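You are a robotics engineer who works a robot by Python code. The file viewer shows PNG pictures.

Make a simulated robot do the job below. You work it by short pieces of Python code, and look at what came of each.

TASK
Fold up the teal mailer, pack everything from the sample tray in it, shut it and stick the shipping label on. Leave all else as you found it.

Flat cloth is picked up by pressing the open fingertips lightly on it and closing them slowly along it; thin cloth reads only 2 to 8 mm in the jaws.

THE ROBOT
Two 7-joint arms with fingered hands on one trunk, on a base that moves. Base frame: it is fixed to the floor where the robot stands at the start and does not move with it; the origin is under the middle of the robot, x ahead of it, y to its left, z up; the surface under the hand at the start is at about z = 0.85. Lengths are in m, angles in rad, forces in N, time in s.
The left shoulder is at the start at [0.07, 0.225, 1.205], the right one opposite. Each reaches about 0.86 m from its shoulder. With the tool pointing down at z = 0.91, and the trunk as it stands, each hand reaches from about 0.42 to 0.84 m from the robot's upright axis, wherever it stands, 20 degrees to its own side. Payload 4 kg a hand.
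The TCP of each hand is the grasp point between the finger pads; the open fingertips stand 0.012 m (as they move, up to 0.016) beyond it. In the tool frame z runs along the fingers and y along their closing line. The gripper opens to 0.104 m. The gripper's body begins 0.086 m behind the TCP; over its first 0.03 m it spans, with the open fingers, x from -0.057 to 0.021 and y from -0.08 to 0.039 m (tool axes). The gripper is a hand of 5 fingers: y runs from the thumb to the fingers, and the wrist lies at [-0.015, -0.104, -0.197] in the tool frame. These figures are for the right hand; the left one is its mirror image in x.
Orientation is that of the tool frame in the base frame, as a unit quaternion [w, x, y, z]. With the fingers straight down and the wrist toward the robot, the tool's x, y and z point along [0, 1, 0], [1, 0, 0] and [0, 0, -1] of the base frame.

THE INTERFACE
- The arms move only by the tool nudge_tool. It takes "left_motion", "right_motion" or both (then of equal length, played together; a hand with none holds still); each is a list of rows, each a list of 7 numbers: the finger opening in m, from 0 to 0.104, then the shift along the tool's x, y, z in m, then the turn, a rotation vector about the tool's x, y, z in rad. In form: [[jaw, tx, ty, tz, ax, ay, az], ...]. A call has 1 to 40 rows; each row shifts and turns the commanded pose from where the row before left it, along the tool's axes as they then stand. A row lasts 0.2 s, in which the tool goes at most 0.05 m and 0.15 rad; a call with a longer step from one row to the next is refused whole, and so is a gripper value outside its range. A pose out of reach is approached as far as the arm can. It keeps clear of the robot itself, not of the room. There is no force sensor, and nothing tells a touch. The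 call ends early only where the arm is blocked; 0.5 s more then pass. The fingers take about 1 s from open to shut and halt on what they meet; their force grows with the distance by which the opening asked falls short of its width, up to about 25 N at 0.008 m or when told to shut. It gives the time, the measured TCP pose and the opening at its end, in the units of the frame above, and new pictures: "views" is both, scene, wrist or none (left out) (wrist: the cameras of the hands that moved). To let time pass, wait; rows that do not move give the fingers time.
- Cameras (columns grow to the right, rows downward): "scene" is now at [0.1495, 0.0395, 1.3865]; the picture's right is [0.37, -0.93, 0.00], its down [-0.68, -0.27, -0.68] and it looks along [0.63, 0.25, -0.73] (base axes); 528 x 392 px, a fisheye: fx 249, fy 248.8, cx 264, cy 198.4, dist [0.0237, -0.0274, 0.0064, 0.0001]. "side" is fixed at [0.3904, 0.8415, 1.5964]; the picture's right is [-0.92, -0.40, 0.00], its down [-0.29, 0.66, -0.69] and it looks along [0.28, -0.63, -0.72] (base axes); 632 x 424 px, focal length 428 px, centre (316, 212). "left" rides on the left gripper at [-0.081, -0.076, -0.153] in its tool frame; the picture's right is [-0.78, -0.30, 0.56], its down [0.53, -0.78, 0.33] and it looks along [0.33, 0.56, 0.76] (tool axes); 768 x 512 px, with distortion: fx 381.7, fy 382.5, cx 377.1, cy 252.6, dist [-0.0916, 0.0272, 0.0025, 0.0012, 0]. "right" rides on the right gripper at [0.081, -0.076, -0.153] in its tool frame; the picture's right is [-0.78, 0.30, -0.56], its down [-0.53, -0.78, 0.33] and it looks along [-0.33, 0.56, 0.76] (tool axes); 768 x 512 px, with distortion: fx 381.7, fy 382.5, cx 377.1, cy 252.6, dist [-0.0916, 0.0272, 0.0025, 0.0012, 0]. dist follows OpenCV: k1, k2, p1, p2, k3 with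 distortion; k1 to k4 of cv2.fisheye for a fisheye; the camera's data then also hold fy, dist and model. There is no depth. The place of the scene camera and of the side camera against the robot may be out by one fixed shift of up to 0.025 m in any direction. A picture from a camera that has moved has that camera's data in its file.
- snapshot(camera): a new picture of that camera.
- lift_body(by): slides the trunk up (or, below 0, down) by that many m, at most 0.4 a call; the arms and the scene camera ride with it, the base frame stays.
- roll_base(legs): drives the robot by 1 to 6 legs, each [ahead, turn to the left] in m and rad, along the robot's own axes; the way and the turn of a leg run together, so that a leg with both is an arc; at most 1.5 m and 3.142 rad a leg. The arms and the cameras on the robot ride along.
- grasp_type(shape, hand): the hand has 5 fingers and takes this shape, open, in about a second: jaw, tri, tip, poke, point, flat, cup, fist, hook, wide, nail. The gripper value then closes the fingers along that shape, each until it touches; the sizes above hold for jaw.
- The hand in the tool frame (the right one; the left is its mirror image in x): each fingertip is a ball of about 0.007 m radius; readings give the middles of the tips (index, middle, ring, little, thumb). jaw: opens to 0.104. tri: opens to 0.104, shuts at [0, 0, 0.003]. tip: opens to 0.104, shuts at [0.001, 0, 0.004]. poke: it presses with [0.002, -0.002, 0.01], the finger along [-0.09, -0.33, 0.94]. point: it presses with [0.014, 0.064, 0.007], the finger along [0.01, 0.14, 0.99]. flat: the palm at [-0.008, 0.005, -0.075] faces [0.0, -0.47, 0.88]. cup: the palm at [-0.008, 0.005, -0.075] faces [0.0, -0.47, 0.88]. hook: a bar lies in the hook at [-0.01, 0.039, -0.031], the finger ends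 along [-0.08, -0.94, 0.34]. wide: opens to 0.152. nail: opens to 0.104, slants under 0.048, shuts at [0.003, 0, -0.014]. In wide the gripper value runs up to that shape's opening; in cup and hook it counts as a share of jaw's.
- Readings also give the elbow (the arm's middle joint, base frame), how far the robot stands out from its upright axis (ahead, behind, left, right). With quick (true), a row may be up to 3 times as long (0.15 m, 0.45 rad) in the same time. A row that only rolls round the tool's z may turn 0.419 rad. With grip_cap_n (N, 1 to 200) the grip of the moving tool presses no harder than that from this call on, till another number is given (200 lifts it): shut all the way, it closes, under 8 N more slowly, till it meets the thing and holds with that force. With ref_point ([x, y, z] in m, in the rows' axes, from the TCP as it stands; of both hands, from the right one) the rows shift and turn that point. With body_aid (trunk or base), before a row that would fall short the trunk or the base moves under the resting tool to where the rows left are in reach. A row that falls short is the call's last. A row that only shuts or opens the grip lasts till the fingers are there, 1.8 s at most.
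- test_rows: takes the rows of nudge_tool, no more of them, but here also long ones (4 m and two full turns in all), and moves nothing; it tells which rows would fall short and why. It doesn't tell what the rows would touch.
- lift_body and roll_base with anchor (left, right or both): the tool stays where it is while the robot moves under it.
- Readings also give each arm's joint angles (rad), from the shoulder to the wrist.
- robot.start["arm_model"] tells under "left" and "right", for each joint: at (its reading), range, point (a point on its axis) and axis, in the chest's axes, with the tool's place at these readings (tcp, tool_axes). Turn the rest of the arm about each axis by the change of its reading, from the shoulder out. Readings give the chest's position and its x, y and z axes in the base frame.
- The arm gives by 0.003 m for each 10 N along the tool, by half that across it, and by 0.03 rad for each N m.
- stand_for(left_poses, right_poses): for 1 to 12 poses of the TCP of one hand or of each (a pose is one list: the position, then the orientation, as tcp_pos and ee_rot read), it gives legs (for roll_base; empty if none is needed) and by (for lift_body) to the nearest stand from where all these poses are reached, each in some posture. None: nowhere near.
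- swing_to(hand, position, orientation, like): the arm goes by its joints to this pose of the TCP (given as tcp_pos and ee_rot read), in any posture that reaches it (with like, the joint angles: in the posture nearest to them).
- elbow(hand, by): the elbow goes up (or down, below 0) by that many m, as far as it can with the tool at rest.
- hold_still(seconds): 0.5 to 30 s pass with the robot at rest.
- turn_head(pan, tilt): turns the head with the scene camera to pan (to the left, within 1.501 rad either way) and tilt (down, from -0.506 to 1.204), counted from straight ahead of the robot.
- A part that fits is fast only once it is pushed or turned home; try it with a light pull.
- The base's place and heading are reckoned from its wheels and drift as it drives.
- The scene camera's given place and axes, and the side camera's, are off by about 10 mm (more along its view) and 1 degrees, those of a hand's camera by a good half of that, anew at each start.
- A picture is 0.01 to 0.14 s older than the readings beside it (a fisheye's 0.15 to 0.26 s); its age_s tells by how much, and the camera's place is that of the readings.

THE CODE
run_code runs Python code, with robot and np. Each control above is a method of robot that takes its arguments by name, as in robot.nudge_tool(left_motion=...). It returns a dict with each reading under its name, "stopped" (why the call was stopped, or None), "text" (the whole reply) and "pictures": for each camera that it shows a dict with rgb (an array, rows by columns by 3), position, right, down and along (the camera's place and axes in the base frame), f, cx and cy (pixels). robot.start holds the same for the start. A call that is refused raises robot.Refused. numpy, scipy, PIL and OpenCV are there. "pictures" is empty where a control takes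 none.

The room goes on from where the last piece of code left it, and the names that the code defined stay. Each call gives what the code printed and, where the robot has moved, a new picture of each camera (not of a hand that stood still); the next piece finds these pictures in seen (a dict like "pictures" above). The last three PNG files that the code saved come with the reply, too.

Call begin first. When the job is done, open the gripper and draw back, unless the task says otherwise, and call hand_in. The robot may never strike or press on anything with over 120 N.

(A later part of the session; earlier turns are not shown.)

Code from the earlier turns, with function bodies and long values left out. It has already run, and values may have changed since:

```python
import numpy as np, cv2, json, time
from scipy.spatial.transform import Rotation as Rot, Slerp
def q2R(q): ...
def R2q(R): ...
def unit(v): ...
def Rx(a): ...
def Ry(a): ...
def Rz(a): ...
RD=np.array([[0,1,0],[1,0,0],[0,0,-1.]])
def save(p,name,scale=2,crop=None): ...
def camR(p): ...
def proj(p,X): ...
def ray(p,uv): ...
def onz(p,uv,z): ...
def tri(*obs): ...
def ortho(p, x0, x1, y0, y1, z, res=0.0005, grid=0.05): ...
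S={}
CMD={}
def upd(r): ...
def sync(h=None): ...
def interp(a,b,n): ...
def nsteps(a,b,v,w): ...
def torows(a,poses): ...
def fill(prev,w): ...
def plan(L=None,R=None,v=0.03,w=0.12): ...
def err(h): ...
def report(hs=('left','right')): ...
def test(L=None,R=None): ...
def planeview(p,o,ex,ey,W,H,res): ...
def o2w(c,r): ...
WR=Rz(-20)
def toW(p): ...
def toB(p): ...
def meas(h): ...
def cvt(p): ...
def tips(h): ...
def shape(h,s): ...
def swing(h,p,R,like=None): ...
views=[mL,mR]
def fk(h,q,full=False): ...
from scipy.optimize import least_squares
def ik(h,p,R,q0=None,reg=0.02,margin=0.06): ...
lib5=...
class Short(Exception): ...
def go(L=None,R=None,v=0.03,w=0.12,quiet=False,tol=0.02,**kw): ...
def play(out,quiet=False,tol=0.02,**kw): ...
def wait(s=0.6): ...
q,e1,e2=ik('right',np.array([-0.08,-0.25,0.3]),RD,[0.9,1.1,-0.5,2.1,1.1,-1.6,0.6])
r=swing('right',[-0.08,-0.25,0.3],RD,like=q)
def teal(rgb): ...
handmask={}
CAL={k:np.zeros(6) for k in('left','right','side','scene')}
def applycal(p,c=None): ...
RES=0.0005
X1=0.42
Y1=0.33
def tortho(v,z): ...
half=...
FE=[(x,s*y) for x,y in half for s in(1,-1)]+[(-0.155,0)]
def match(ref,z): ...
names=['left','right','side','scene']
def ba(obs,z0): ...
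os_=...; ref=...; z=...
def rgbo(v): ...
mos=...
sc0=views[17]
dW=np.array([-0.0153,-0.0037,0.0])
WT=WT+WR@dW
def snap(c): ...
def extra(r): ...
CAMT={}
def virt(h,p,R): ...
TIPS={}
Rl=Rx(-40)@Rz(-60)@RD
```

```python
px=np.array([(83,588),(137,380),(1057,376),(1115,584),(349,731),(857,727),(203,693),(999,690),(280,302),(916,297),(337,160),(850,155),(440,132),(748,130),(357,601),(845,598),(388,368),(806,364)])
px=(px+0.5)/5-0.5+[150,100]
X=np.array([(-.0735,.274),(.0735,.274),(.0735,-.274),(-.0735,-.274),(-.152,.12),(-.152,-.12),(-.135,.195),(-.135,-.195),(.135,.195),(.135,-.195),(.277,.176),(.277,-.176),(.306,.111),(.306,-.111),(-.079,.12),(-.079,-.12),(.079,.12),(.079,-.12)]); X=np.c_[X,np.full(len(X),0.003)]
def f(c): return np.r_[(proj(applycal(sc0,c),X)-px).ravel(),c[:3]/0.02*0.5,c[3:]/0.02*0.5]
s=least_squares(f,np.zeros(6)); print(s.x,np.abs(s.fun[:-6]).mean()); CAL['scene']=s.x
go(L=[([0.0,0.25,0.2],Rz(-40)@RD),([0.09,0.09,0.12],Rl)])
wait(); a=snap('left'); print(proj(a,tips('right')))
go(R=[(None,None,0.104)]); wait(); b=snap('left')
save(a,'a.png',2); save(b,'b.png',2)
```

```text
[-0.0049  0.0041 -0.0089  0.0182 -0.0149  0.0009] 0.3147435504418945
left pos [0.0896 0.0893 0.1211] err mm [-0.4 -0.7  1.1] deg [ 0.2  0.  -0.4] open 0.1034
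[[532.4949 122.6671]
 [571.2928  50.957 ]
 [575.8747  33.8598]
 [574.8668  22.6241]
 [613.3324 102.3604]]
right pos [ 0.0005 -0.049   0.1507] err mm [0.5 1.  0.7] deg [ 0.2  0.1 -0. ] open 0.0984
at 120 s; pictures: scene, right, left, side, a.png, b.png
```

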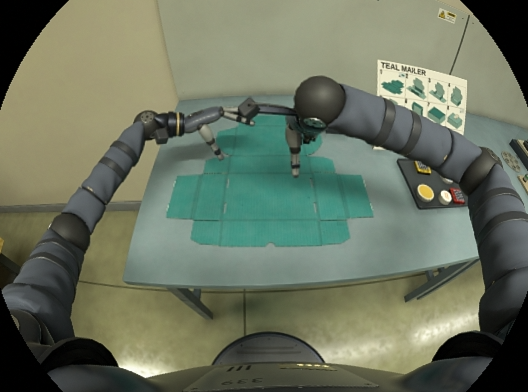

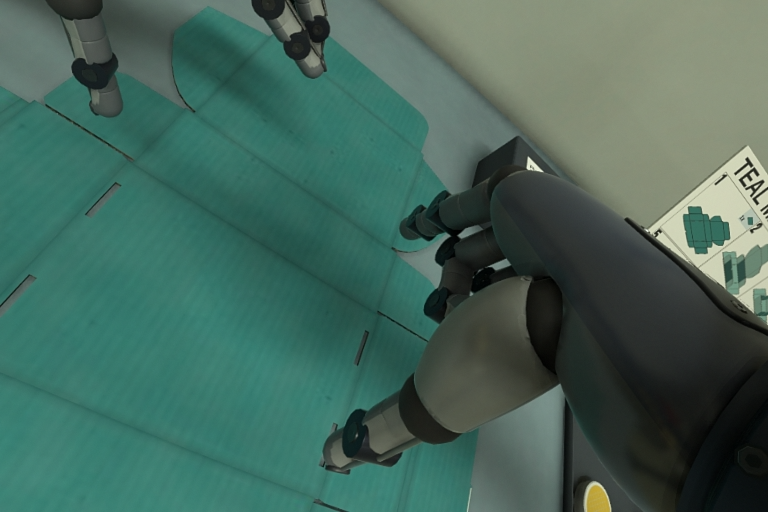

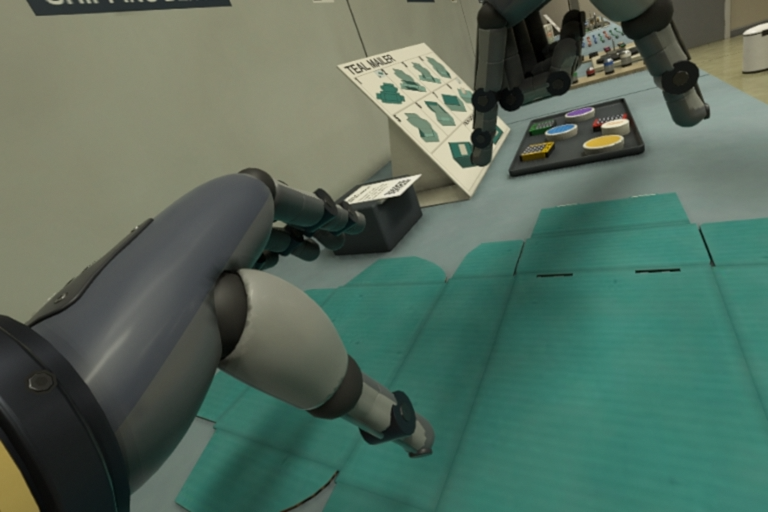

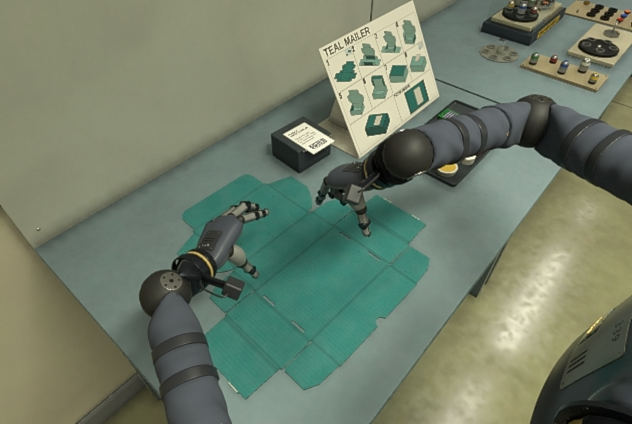

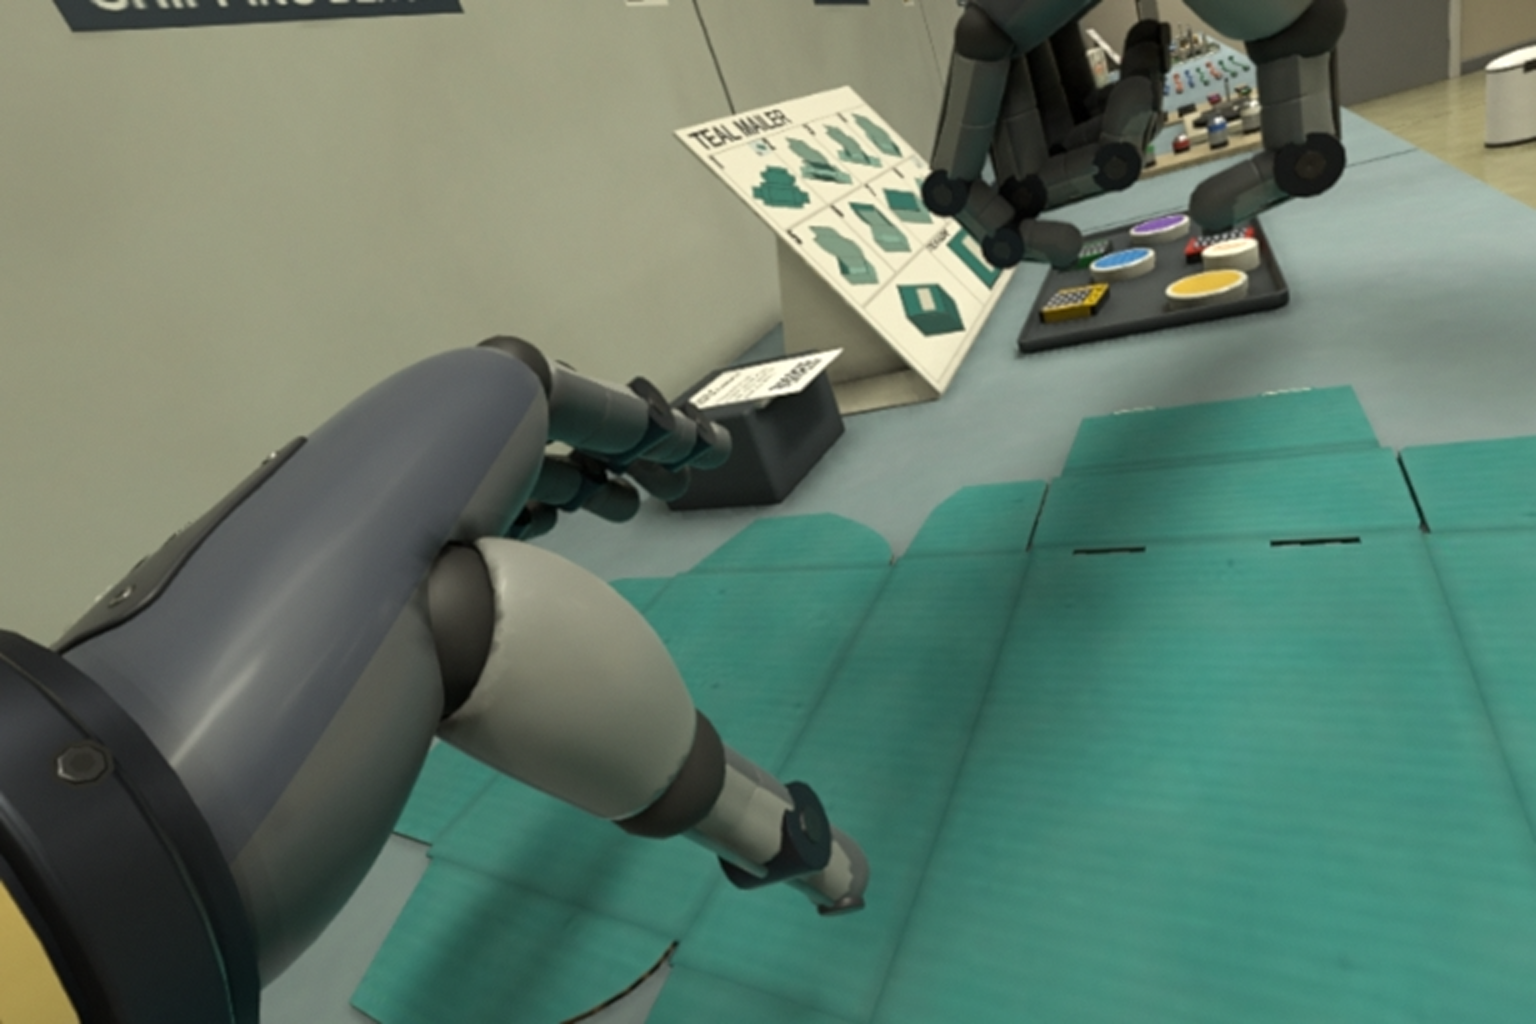

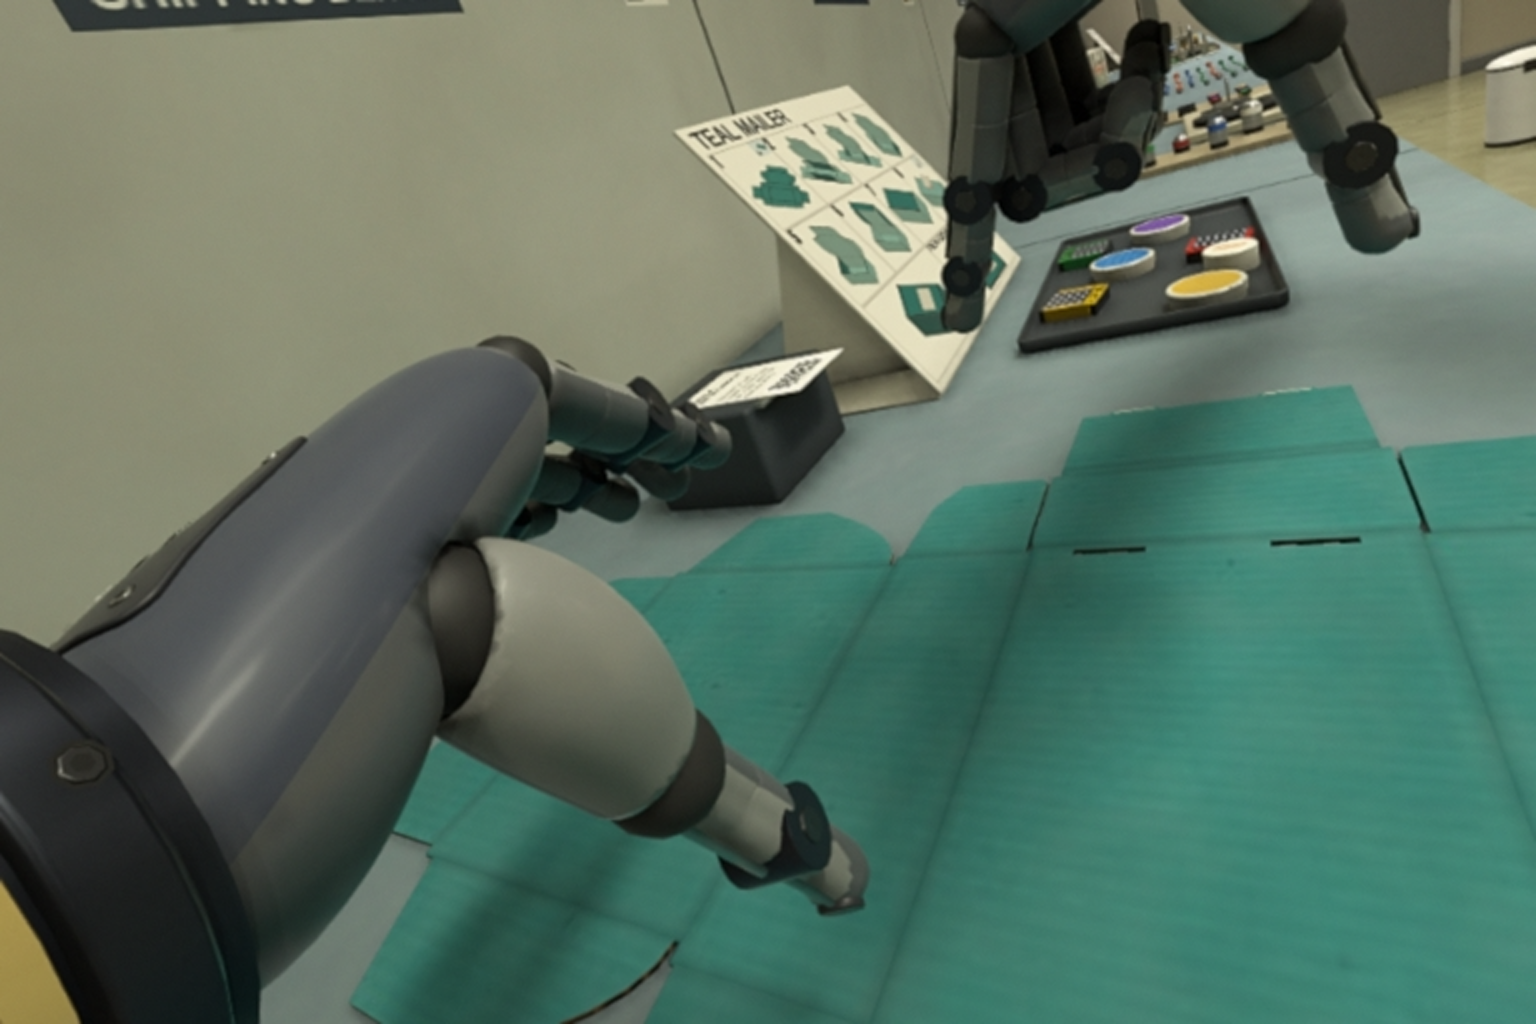

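```python
go(R=[([0.02,-0.06,0.07],RD)])
def handview(p,h='right',res=0.0005):
    t,R=meas(h)
    im=np.ascontiguousarray(planeview(p,t+R@np.array([0,0.13,-0.13]),-R[:,1],R[:,2],0.24,0.16,res))
    im=np.clip(im.astype(np.float32)*1.7,0,255).astype(np.uint8)
    ov=im.copy()
    for y in np.arange(-0.1,0.121,0.02): c=int((0.13-y)/res); cv2.line(ov,(c,0),(c,1000),(255,255,0) if abs(y)>1e-6 else (255,0,0),1)
    for z in np.arange(-0.12,0.021,0.02): r=int((0.13+z)/res); cv2.line(ov,(0,r),(1000,r),(255,255,0) if abs(z)>1e-6 else (255,0,0),1)
    return cv2.addWeighted(im,0.75,ov,0.25,0)
ims=[]
for s,js in[('nail',[0.048,0.0]),('jaw',[0.104,0.05,0.0]),('tip',[0.0]),('poke',[0.104]),('point',[0.104]),('flat',[0.104]),('hook',[0.104]),('wide',[0.152]),('fist',[0.104])]:
    shape('right',s)
    for j in js:
        go(R=[(None,None,j)],quiet=True); wait(0.8); TIPS[s,j]=np.array(S['right_fingertips']); print(s,j,S['right_opening'],S['right_fingertips'])
        im=handview(snap('left')); cv2.putText(im,'%s %.3f'%(s,j),(5,310),0,0.6,(255,255,255),2); ims.append(im)
save(np.vstack([np.hstack(ims[i:i+3]) for i in range(0,12,3)]),'a.png',1)
shape('right','nail')
```

```text
right pos [ 0.0212 -0.0616  0.0693] err mm [ 1.2 -1.6 -0.7] deg [ 0.2  0.1 -0.2] open 0.0984
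nail 0.048 0.0489 [[0.0014, 0.0316, -0.0133], [-0.0089, -0.0038, -0.0471], [-0.0243, -0.0078, -0.0557], [-0.0357, -0.0077, -0.0618], [0.0015, -0.0325, -0.0136]]
nail 0.0 0.0 [[0.0045, 0.0026, -0.0139], [-0.0099, -0.0049, -0.054], [-0.0254, -0.0074, -0.0619], [-0.0358, -0.0071, -0.067], [0.0021, -0.0057, -0.0147]]
jaw 0.104 0.1027 [[0.0046, 0.0534, 0.0036], [-0.0116, 0.0582, 0.0039], [-0.0282, 0.0605, -0.0002], [-0.0433, 0.057, -0.0188], [0.0005, -0.0604, 0.0017]]
jaw 0.05 0.0497 [[0.0059, 0.0329, 0.0035], [-0.0108, 0.0318, 0.0035], [-0.0269, 0.0324, 0.0001], [-0.0417, 0.0339, -0.0116], [0.0001, -0.0329, 0.0027]]
jaw 0.0 0.0 [[0.0054, 0.0054, 0.0042], [-0.0107, 0.0022, 0.0032], [-0.0272, 0.0034, -0.0003], [-0.0424, 0.0041, -0.0123], [-0.0017, -0.0015, 0.0009]]
tip 0.0 0.0 [[0.0051, 0.0011, 0.0045], [-0.0088, -0.0026, -0.0518], [-0.0256, -0.0058, -0.0602], [-0.0376, -0.0077, -0.0661], [-0.0006, -0.0069, 0.0028]]
poke 0.104 0.0 [[0.0023, 0.0013, 0.0026], [-0.0092, -0.0027, -0.0468], [-0.0247, -0.0067, -0.0549], [-0.0372, -0.0094, -0.0614], [0.0063, -0.0023, -0.0411]]
point 0.104 0.0 [[0.0124, 0.0588, 0.0027], [-0.0098, -0.0072, -0.0567], [-0.0251, -0.0099, -0.0627], [-0.0372, -0.0103, -0.067], [0.0178, 0.032, -0.0267]]
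flat 0.104 0.0 [[0.0114, 0.0927, -0.021], [-0.0105, 0.1066, -0.0201], [-0.0331, 0.0983, -0.0246], [-0.0551, 0.0748, -0.036], [0.0408, 0.0572, -0.0471]]
hook 0.104 0.0401 [[0.0079, 0.0329, -0.0174], [-0.0102, 0.0372, -0.0098], [-0.0285, 0.0313, -0.0157], [-0.0468, 0.0208, -0.0312], [0.0496, 0.0491, -0.0416]]
wide 0.152 0.1508 [[0.0066, 0.0824, -0.0136], [-0.0107, 0.0831, -0.0131], [-0.0278, 0.0845, -0.018], [-0.045, 0.0763, -0.0357], [-0.0007, -0.0836, -0.0147]]
fist 0.104 0.0 [[0.005, -0.005, -0.0579], [-0.0102, -0.0073, -0.0586], [-0.0255, -0.01, -0.0622], [-0.0377, -0.0098, -0.0678], [0.0196, 0.0174, -0.02]]
at 158 s; pictures: scene, right, side, a.png
```

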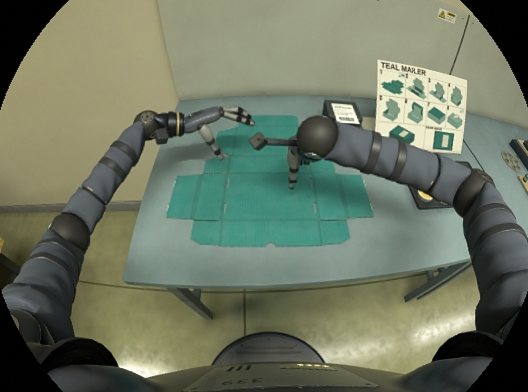

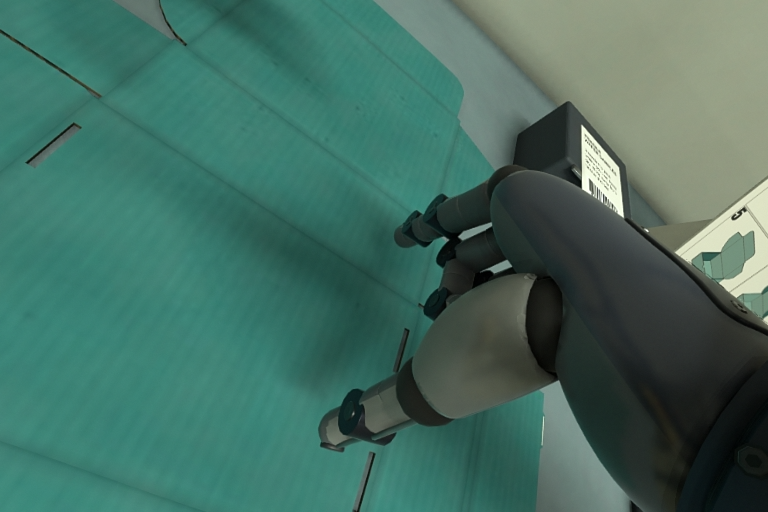

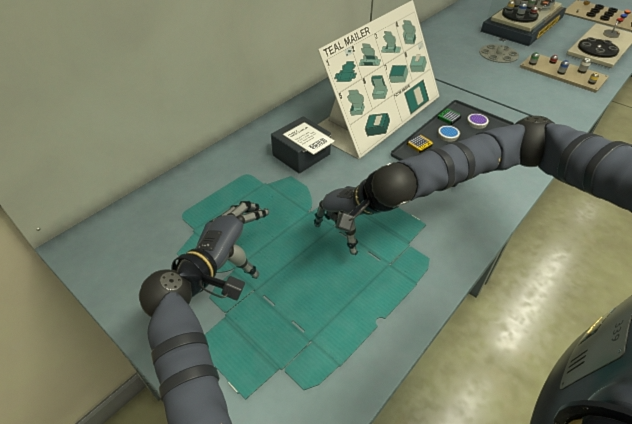

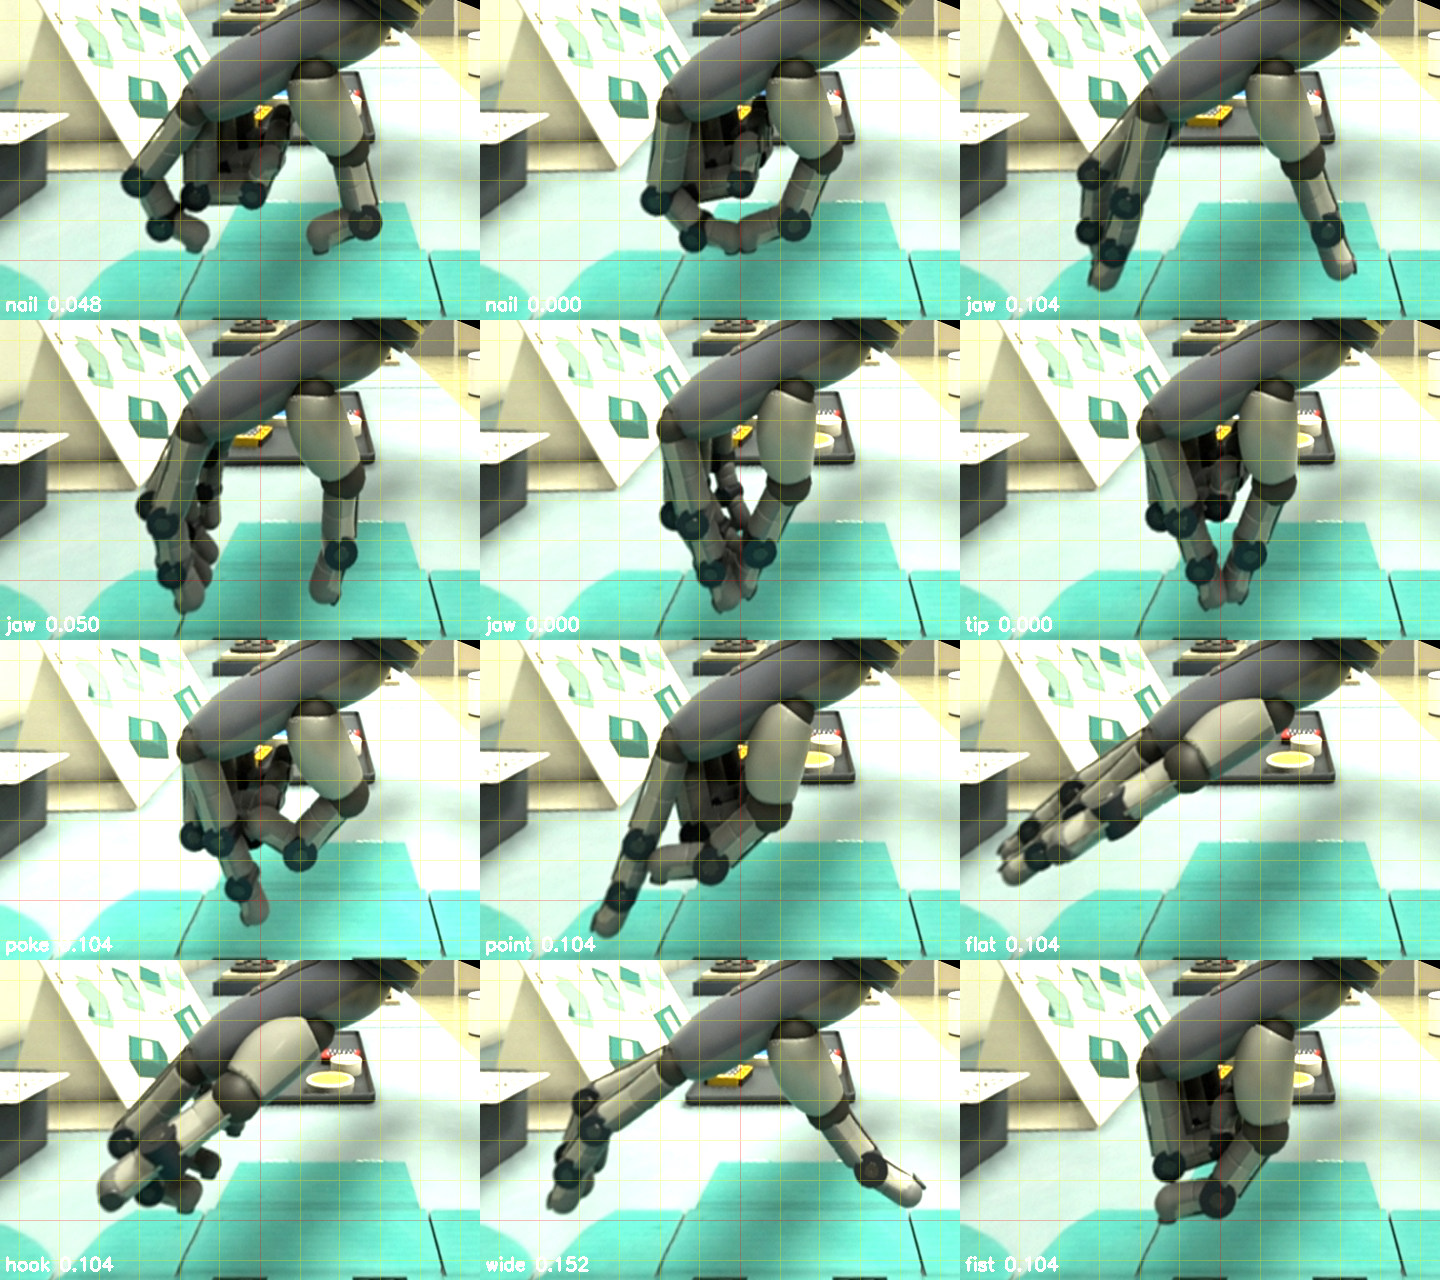

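```python
go(R=[([-0.05,-0.2,0.15],RD,0.048)],quiet=True)
RL90=Rz(-80)@RD
go(L=[([0.0,0.1,0.12],RL90)])
shape('left','poke')
go(L=[([-0.01,0.06,0.025],RL90)]); wait()
for z in np.arange(0.018,0.0039,-0.002):
    go(L=[([-0.01,0.06,z],RL90)],quiet=True); wait(0.5)
    print(round(z,4),meas('left')[0],S['left_fingertips'][0],tips('left')[0])
    if meas('left')[0][2]-z>0.003: break
print(test(R=[([-0.135,-0.05,0.05],Ry(-5)@RD),([-0.135,-0.05,-0.002],Ry(-5)@RD)])[:300], ik('right',np.array([-0.135,-0.05,0]),Ry(-5)@RD))
```

```text
left pos [-0.0003  0.1002  0.1213] err mm [-0.3  0.2  1.3] deg [ 0.3  0.1 -0.3] open 0.1034
left pos [-0.0112  0.0601  0.0259] err mm [-1.2  0.1  0.9] deg [ 0.2  0.1 -0.2] open 0.0001
0.018 [-0.0113  0.0612  0.0195] [-0.0031, -0.0004, 0.0035] [-0.0144  0.0611  0.016 ]
0.016 [-0.0112  0.0596  0.0177] [-0.0031, -0.0004, 0.0035] [-0.0143  0.0595  0.0142]
0.014 [-0.0121  0.0601  0.0153] [-0.0031, -0.0004, 0.0035] [-0.0152  0.06    0.0118]
0.012 [-0.011   0.0598  0.0139] [-0.0024, -0.0011, 0.0033] [-0.0135  0.0605  0.0106]
0.01 [-0.0108  0.0594  0.014 ] [-0.0017, -0.0006, 0.003] [-0.0126  0.0597  0.011 ]
every row is in reach
right fingertips at the last pose, as now bent (base frame): [[0.449, 0.35, 0.864], [0.41, 0.353, 0.894], [0.401, 0.34, 0.901], [0.395, 0.329, 0.908], [0.391, 0.371, 0.859]] (array([ 0.9373,  0.5385, -1.5929,  2.232 ,  0.1949, -1.6847,  1.6098]), np.float64(1.72095604713691e-05), np.float64(0.009667041568536813))
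at 171 s; pictures: scene, right, left, side
```

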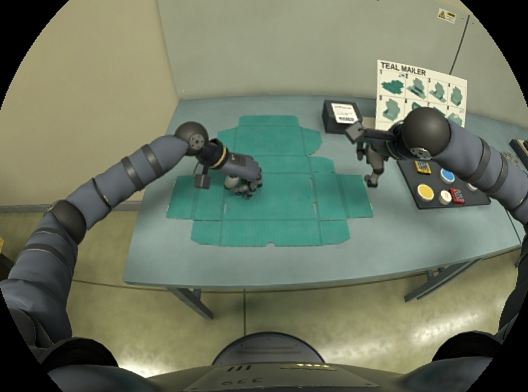

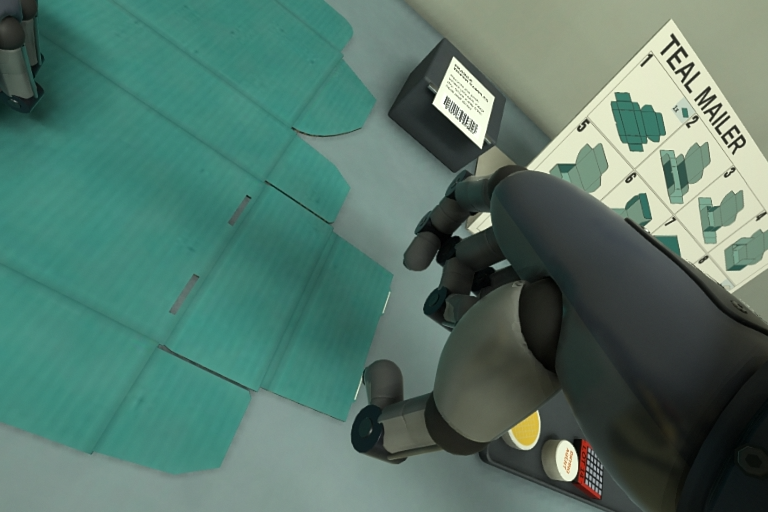

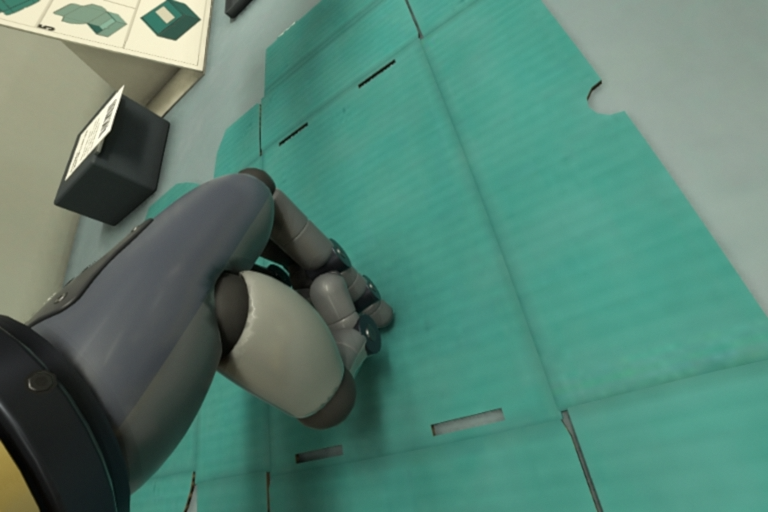

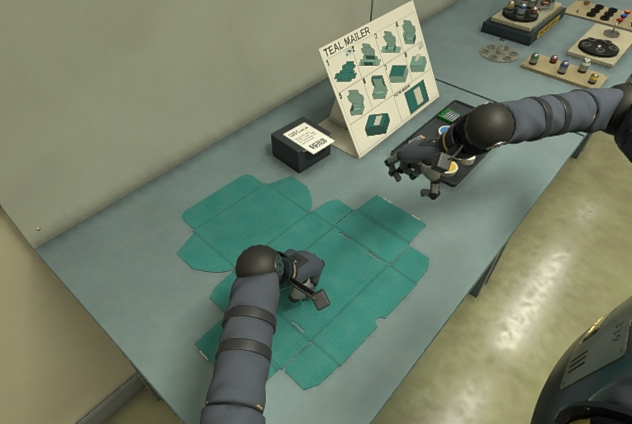

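```python
def at(local,world,R): return np.array(world,float)-R@np.array(local,float)
go(L=[([-0.01,0.06,0.009],RL90)],quiet=True)
Rn=Ry(-6)@RD
TH=np.array(S['right_fingertips'][4]); print(TH)
go(R=[(at(TH,[-0.168,-0.06,0.08],Rn),Rn),(at(TH,[-0.168,-0.045,0.025],Rn),Rn)]); wait()
for z in np.arange(0.016,0.0039,-0.002):
    go(R=[(at(TH,[-0.168,-0.045,z],Rn),Rn)],quiet=True); wait(0.5)
    print(round(z,4),np.round(err('right')[0]*1000,1),S['right_fingertips'][4],tips('right')[4],tips('right')[0])
    if tips('right')[4][2]-z>0.0025: break
save(snap('right'),'a.png',3,(250,200,550,500)); save(snap('left'),'b.png',3,(468,0,768,300))
```

```text
[ 0.0014 -0.0312 -0.0146]
right pos [-0.1357 -0.0469  0.0141] err mm [-0.3 -0.5  0.4] deg [ 0.2  0.1 -0.1] open 0.0474
0.016 [-0.5 -0.5 -0.6] [0.0014, -0.0312, -0.0146] [-0.1685 -0.0454  0.0154] [-0.1066 -0.0461  0.0213]
0.014 [-0.   0.6 -1. ] [0.0014, -0.0312, -0.0146] [-0.168  -0.0444  0.013 ] [-0.1062 -0.0451  0.0189]
0.012 [-0.  -1.2  0.3] [0.0014, -0.0312, -0.0146] [-0.168  -0.0461  0.0123] [-0.1062 -0.0468  0.0182]
0.01 [-0.4 -0.4 -0.6] [0.0014, -0.0312, -0.0146] [-0.1684 -0.0454  0.0094] [-0.1065 -0.0461  0.0153]
0.008 [1.2 0.8 1. ] [0.0014, -0.0312, -0.0146] [-0.1668 -0.0442  0.009 ] [-0.105  -0.0449  0.0149]
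0.006 [1.2 1.2 2.7] [-0.0004, -0.0318, -0.0156] [-0.1674 -0.0455  0.0097] [-0.1049 -0.0444  0.0146]
at 182 s; pictures: scene, right, side, a.png, b.png
```

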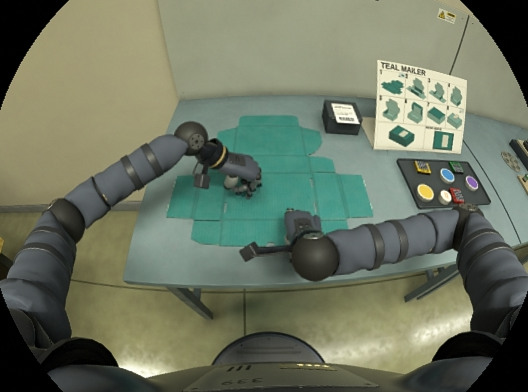

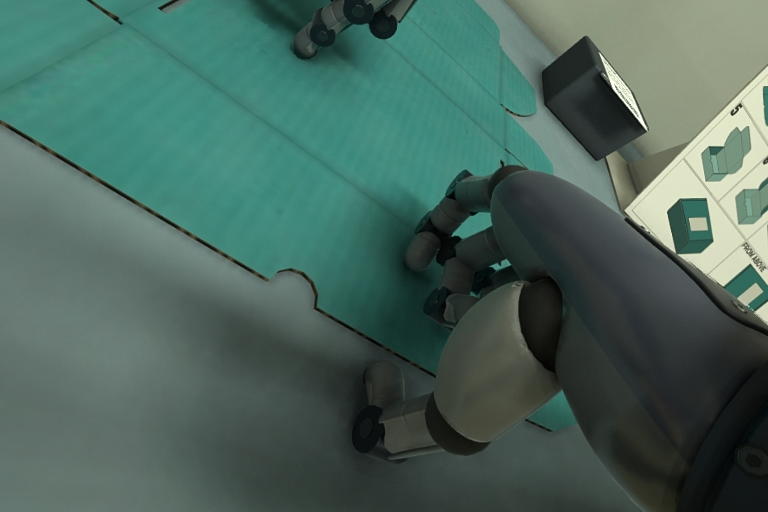

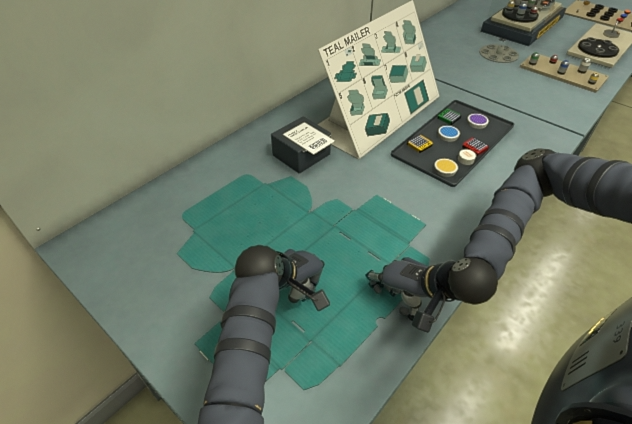

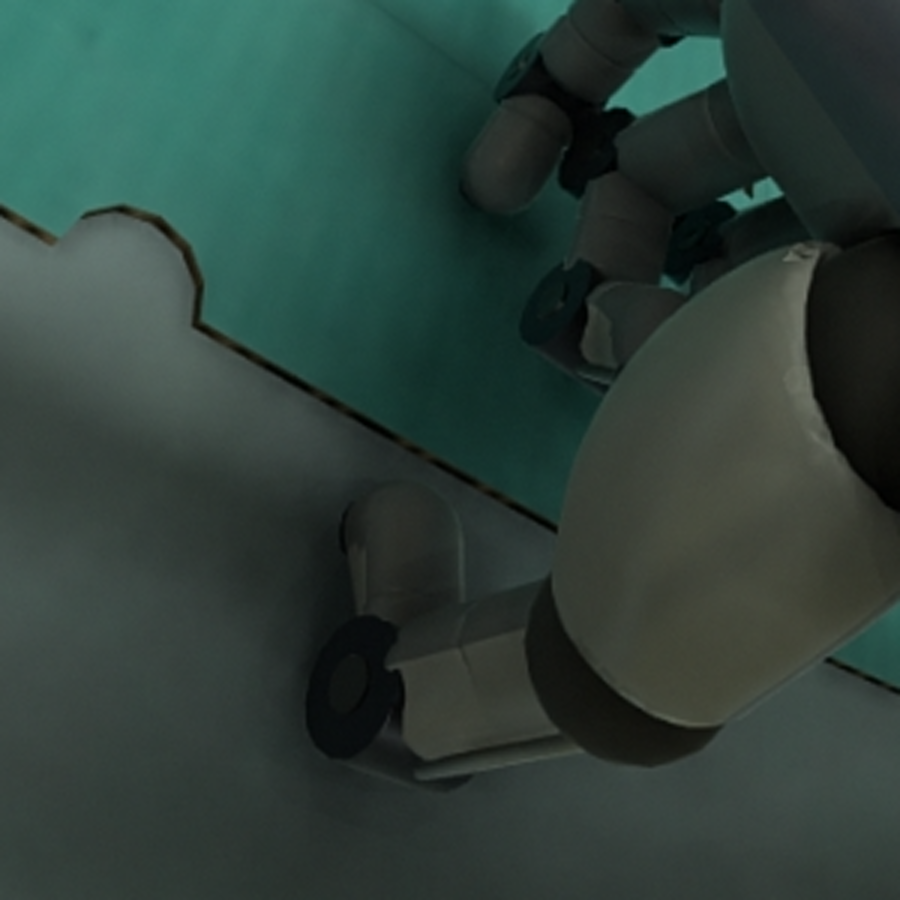

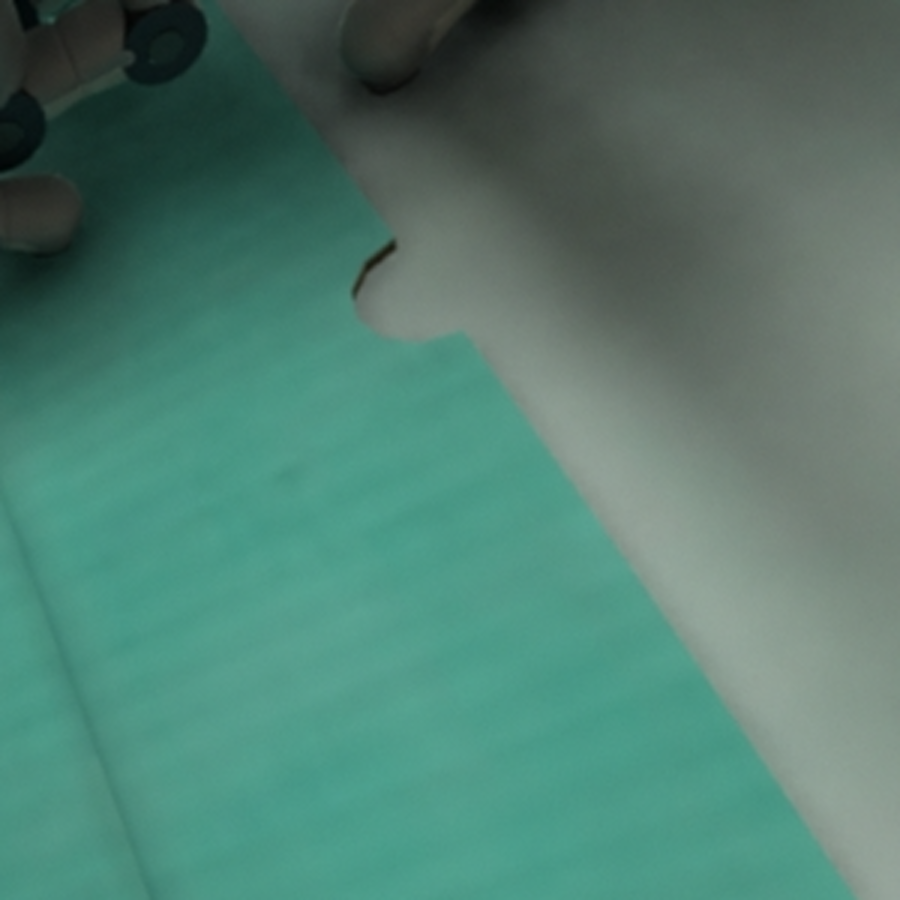

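```python
def st(h,k): return '%s err %s loc %s tip %s'%(h,np.round(err(h)[0]*1000,1),np.round(np.array(S[h+'_fingertips'][k])*1000,1),np.round(tips(h)[k]*1000,1))
for x in[-0.168,-0.162,-0.159,-0.157,-0.155,-0.153]:
    go(R=[(at(TH,[x,-0.045,0.008],Rn),Rn)],quiet=True,v=0.003); wait(0.5)
    print(x,st('right',4),'|',st('left',0))
a=snap('left')
for x,z in[(-0.153,0.012),(-0.1525,0.016),(-0.152,0.022)]:
    go(R=[(at(TH,[x,-0.045,z],Rn),Rn)],quiet=True,v=0.002); wait(0.5)
    print(x,st('right',4),'|',st('left',0))
save(snap('right'),'a.png',3,(250,200,550,500)); save(np.hstack([a['rgb'][:200,468:],snap('left')['rgb'][:200,468:]]),'b.png',2.5)
```

```text
-0.168 right err [1.6 1.  1.1] loc [  0.9 -32.1 -13.6] tip [-167.1  -44.4    8.1] | left err [-0.7  0.2  4.8] loc [-2.1  3.   3.9] tip [-12.3  56.9   9.9]
-0.162 right err [-0.2 -0.4  0.9] loc [  1.7 -32.  -13.1] tip [-162.8  -45.     7.4] | left err [-0.8  0.3  4.8] loc [-2.1  3.   3.9] tip [-12.4  57.    9.9]
-0.159 right err [1.1 1.2 0.6] loc [  1.  -32.5 -14.2] tip [-159.1  -44.1    8.1] | left err [-0.6  0.   4.8] loc [-1.9  2.2  3.2] tip [-12.1  57.6  10.6]
-0.157 right err [-2.   0.2  0.6] loc [  1.  -32.5 -14.2] tip [-160.3  -45.1    8.1] | left err [-0.7  0.1  4.8] loc [-1.9  2.2  3.2] tip [-12.2  57.6  10.6]
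-0.155 right err [-1.1 -0.9  0.8] loc [  1.  -32.5 -14.2] tip [-157.3  -46.2    8.3] | left err [-0.8  0.2  4.8] loc [-1.7  3.2  3.9] tip [-11.9  56.7   9.9]
-0.153 right err [-1.5  0.6 -0.2] loc [ -0.2 -32.4 -13. ] tip [-155.5  -46.1    6.2] | left err [-0.1  0.   6. ] loc [-2.1  3.3  3.3] tip [-11.6  56.4  11.7]
-0.153 right err [-0.3 -0.8 -2. ] loc [  0.7 -32.1 -14.6] tip [-154.2  -46.5   10. ] | left err [-1.3 -0.3  5.3] loc [-1.   3.   4.2] tip [-11.8  56.5  10.1]
-0.1525 right err [ 0.6  0.5 -2.1] loc [  0.7 -32.1 -14.6] tip [-152.8  -45.2   13.8] | left err [-1.4 -0.6  5.3] loc [-1.   3.   4.2] tip [-11.8  56.3  10.1]
-0.152 right err [-0.5 -0.2  0.2] loc [  0.7 -32.1 -14.6] tip [-153.4  -45.8   22.1] | left err [-0.4 -0.8  4.8] loc [-1.   3.   4.2] tip [-10.9  56.1   9.6]
at 194 s; pictures: scene, right, side, a.png, b.png
```

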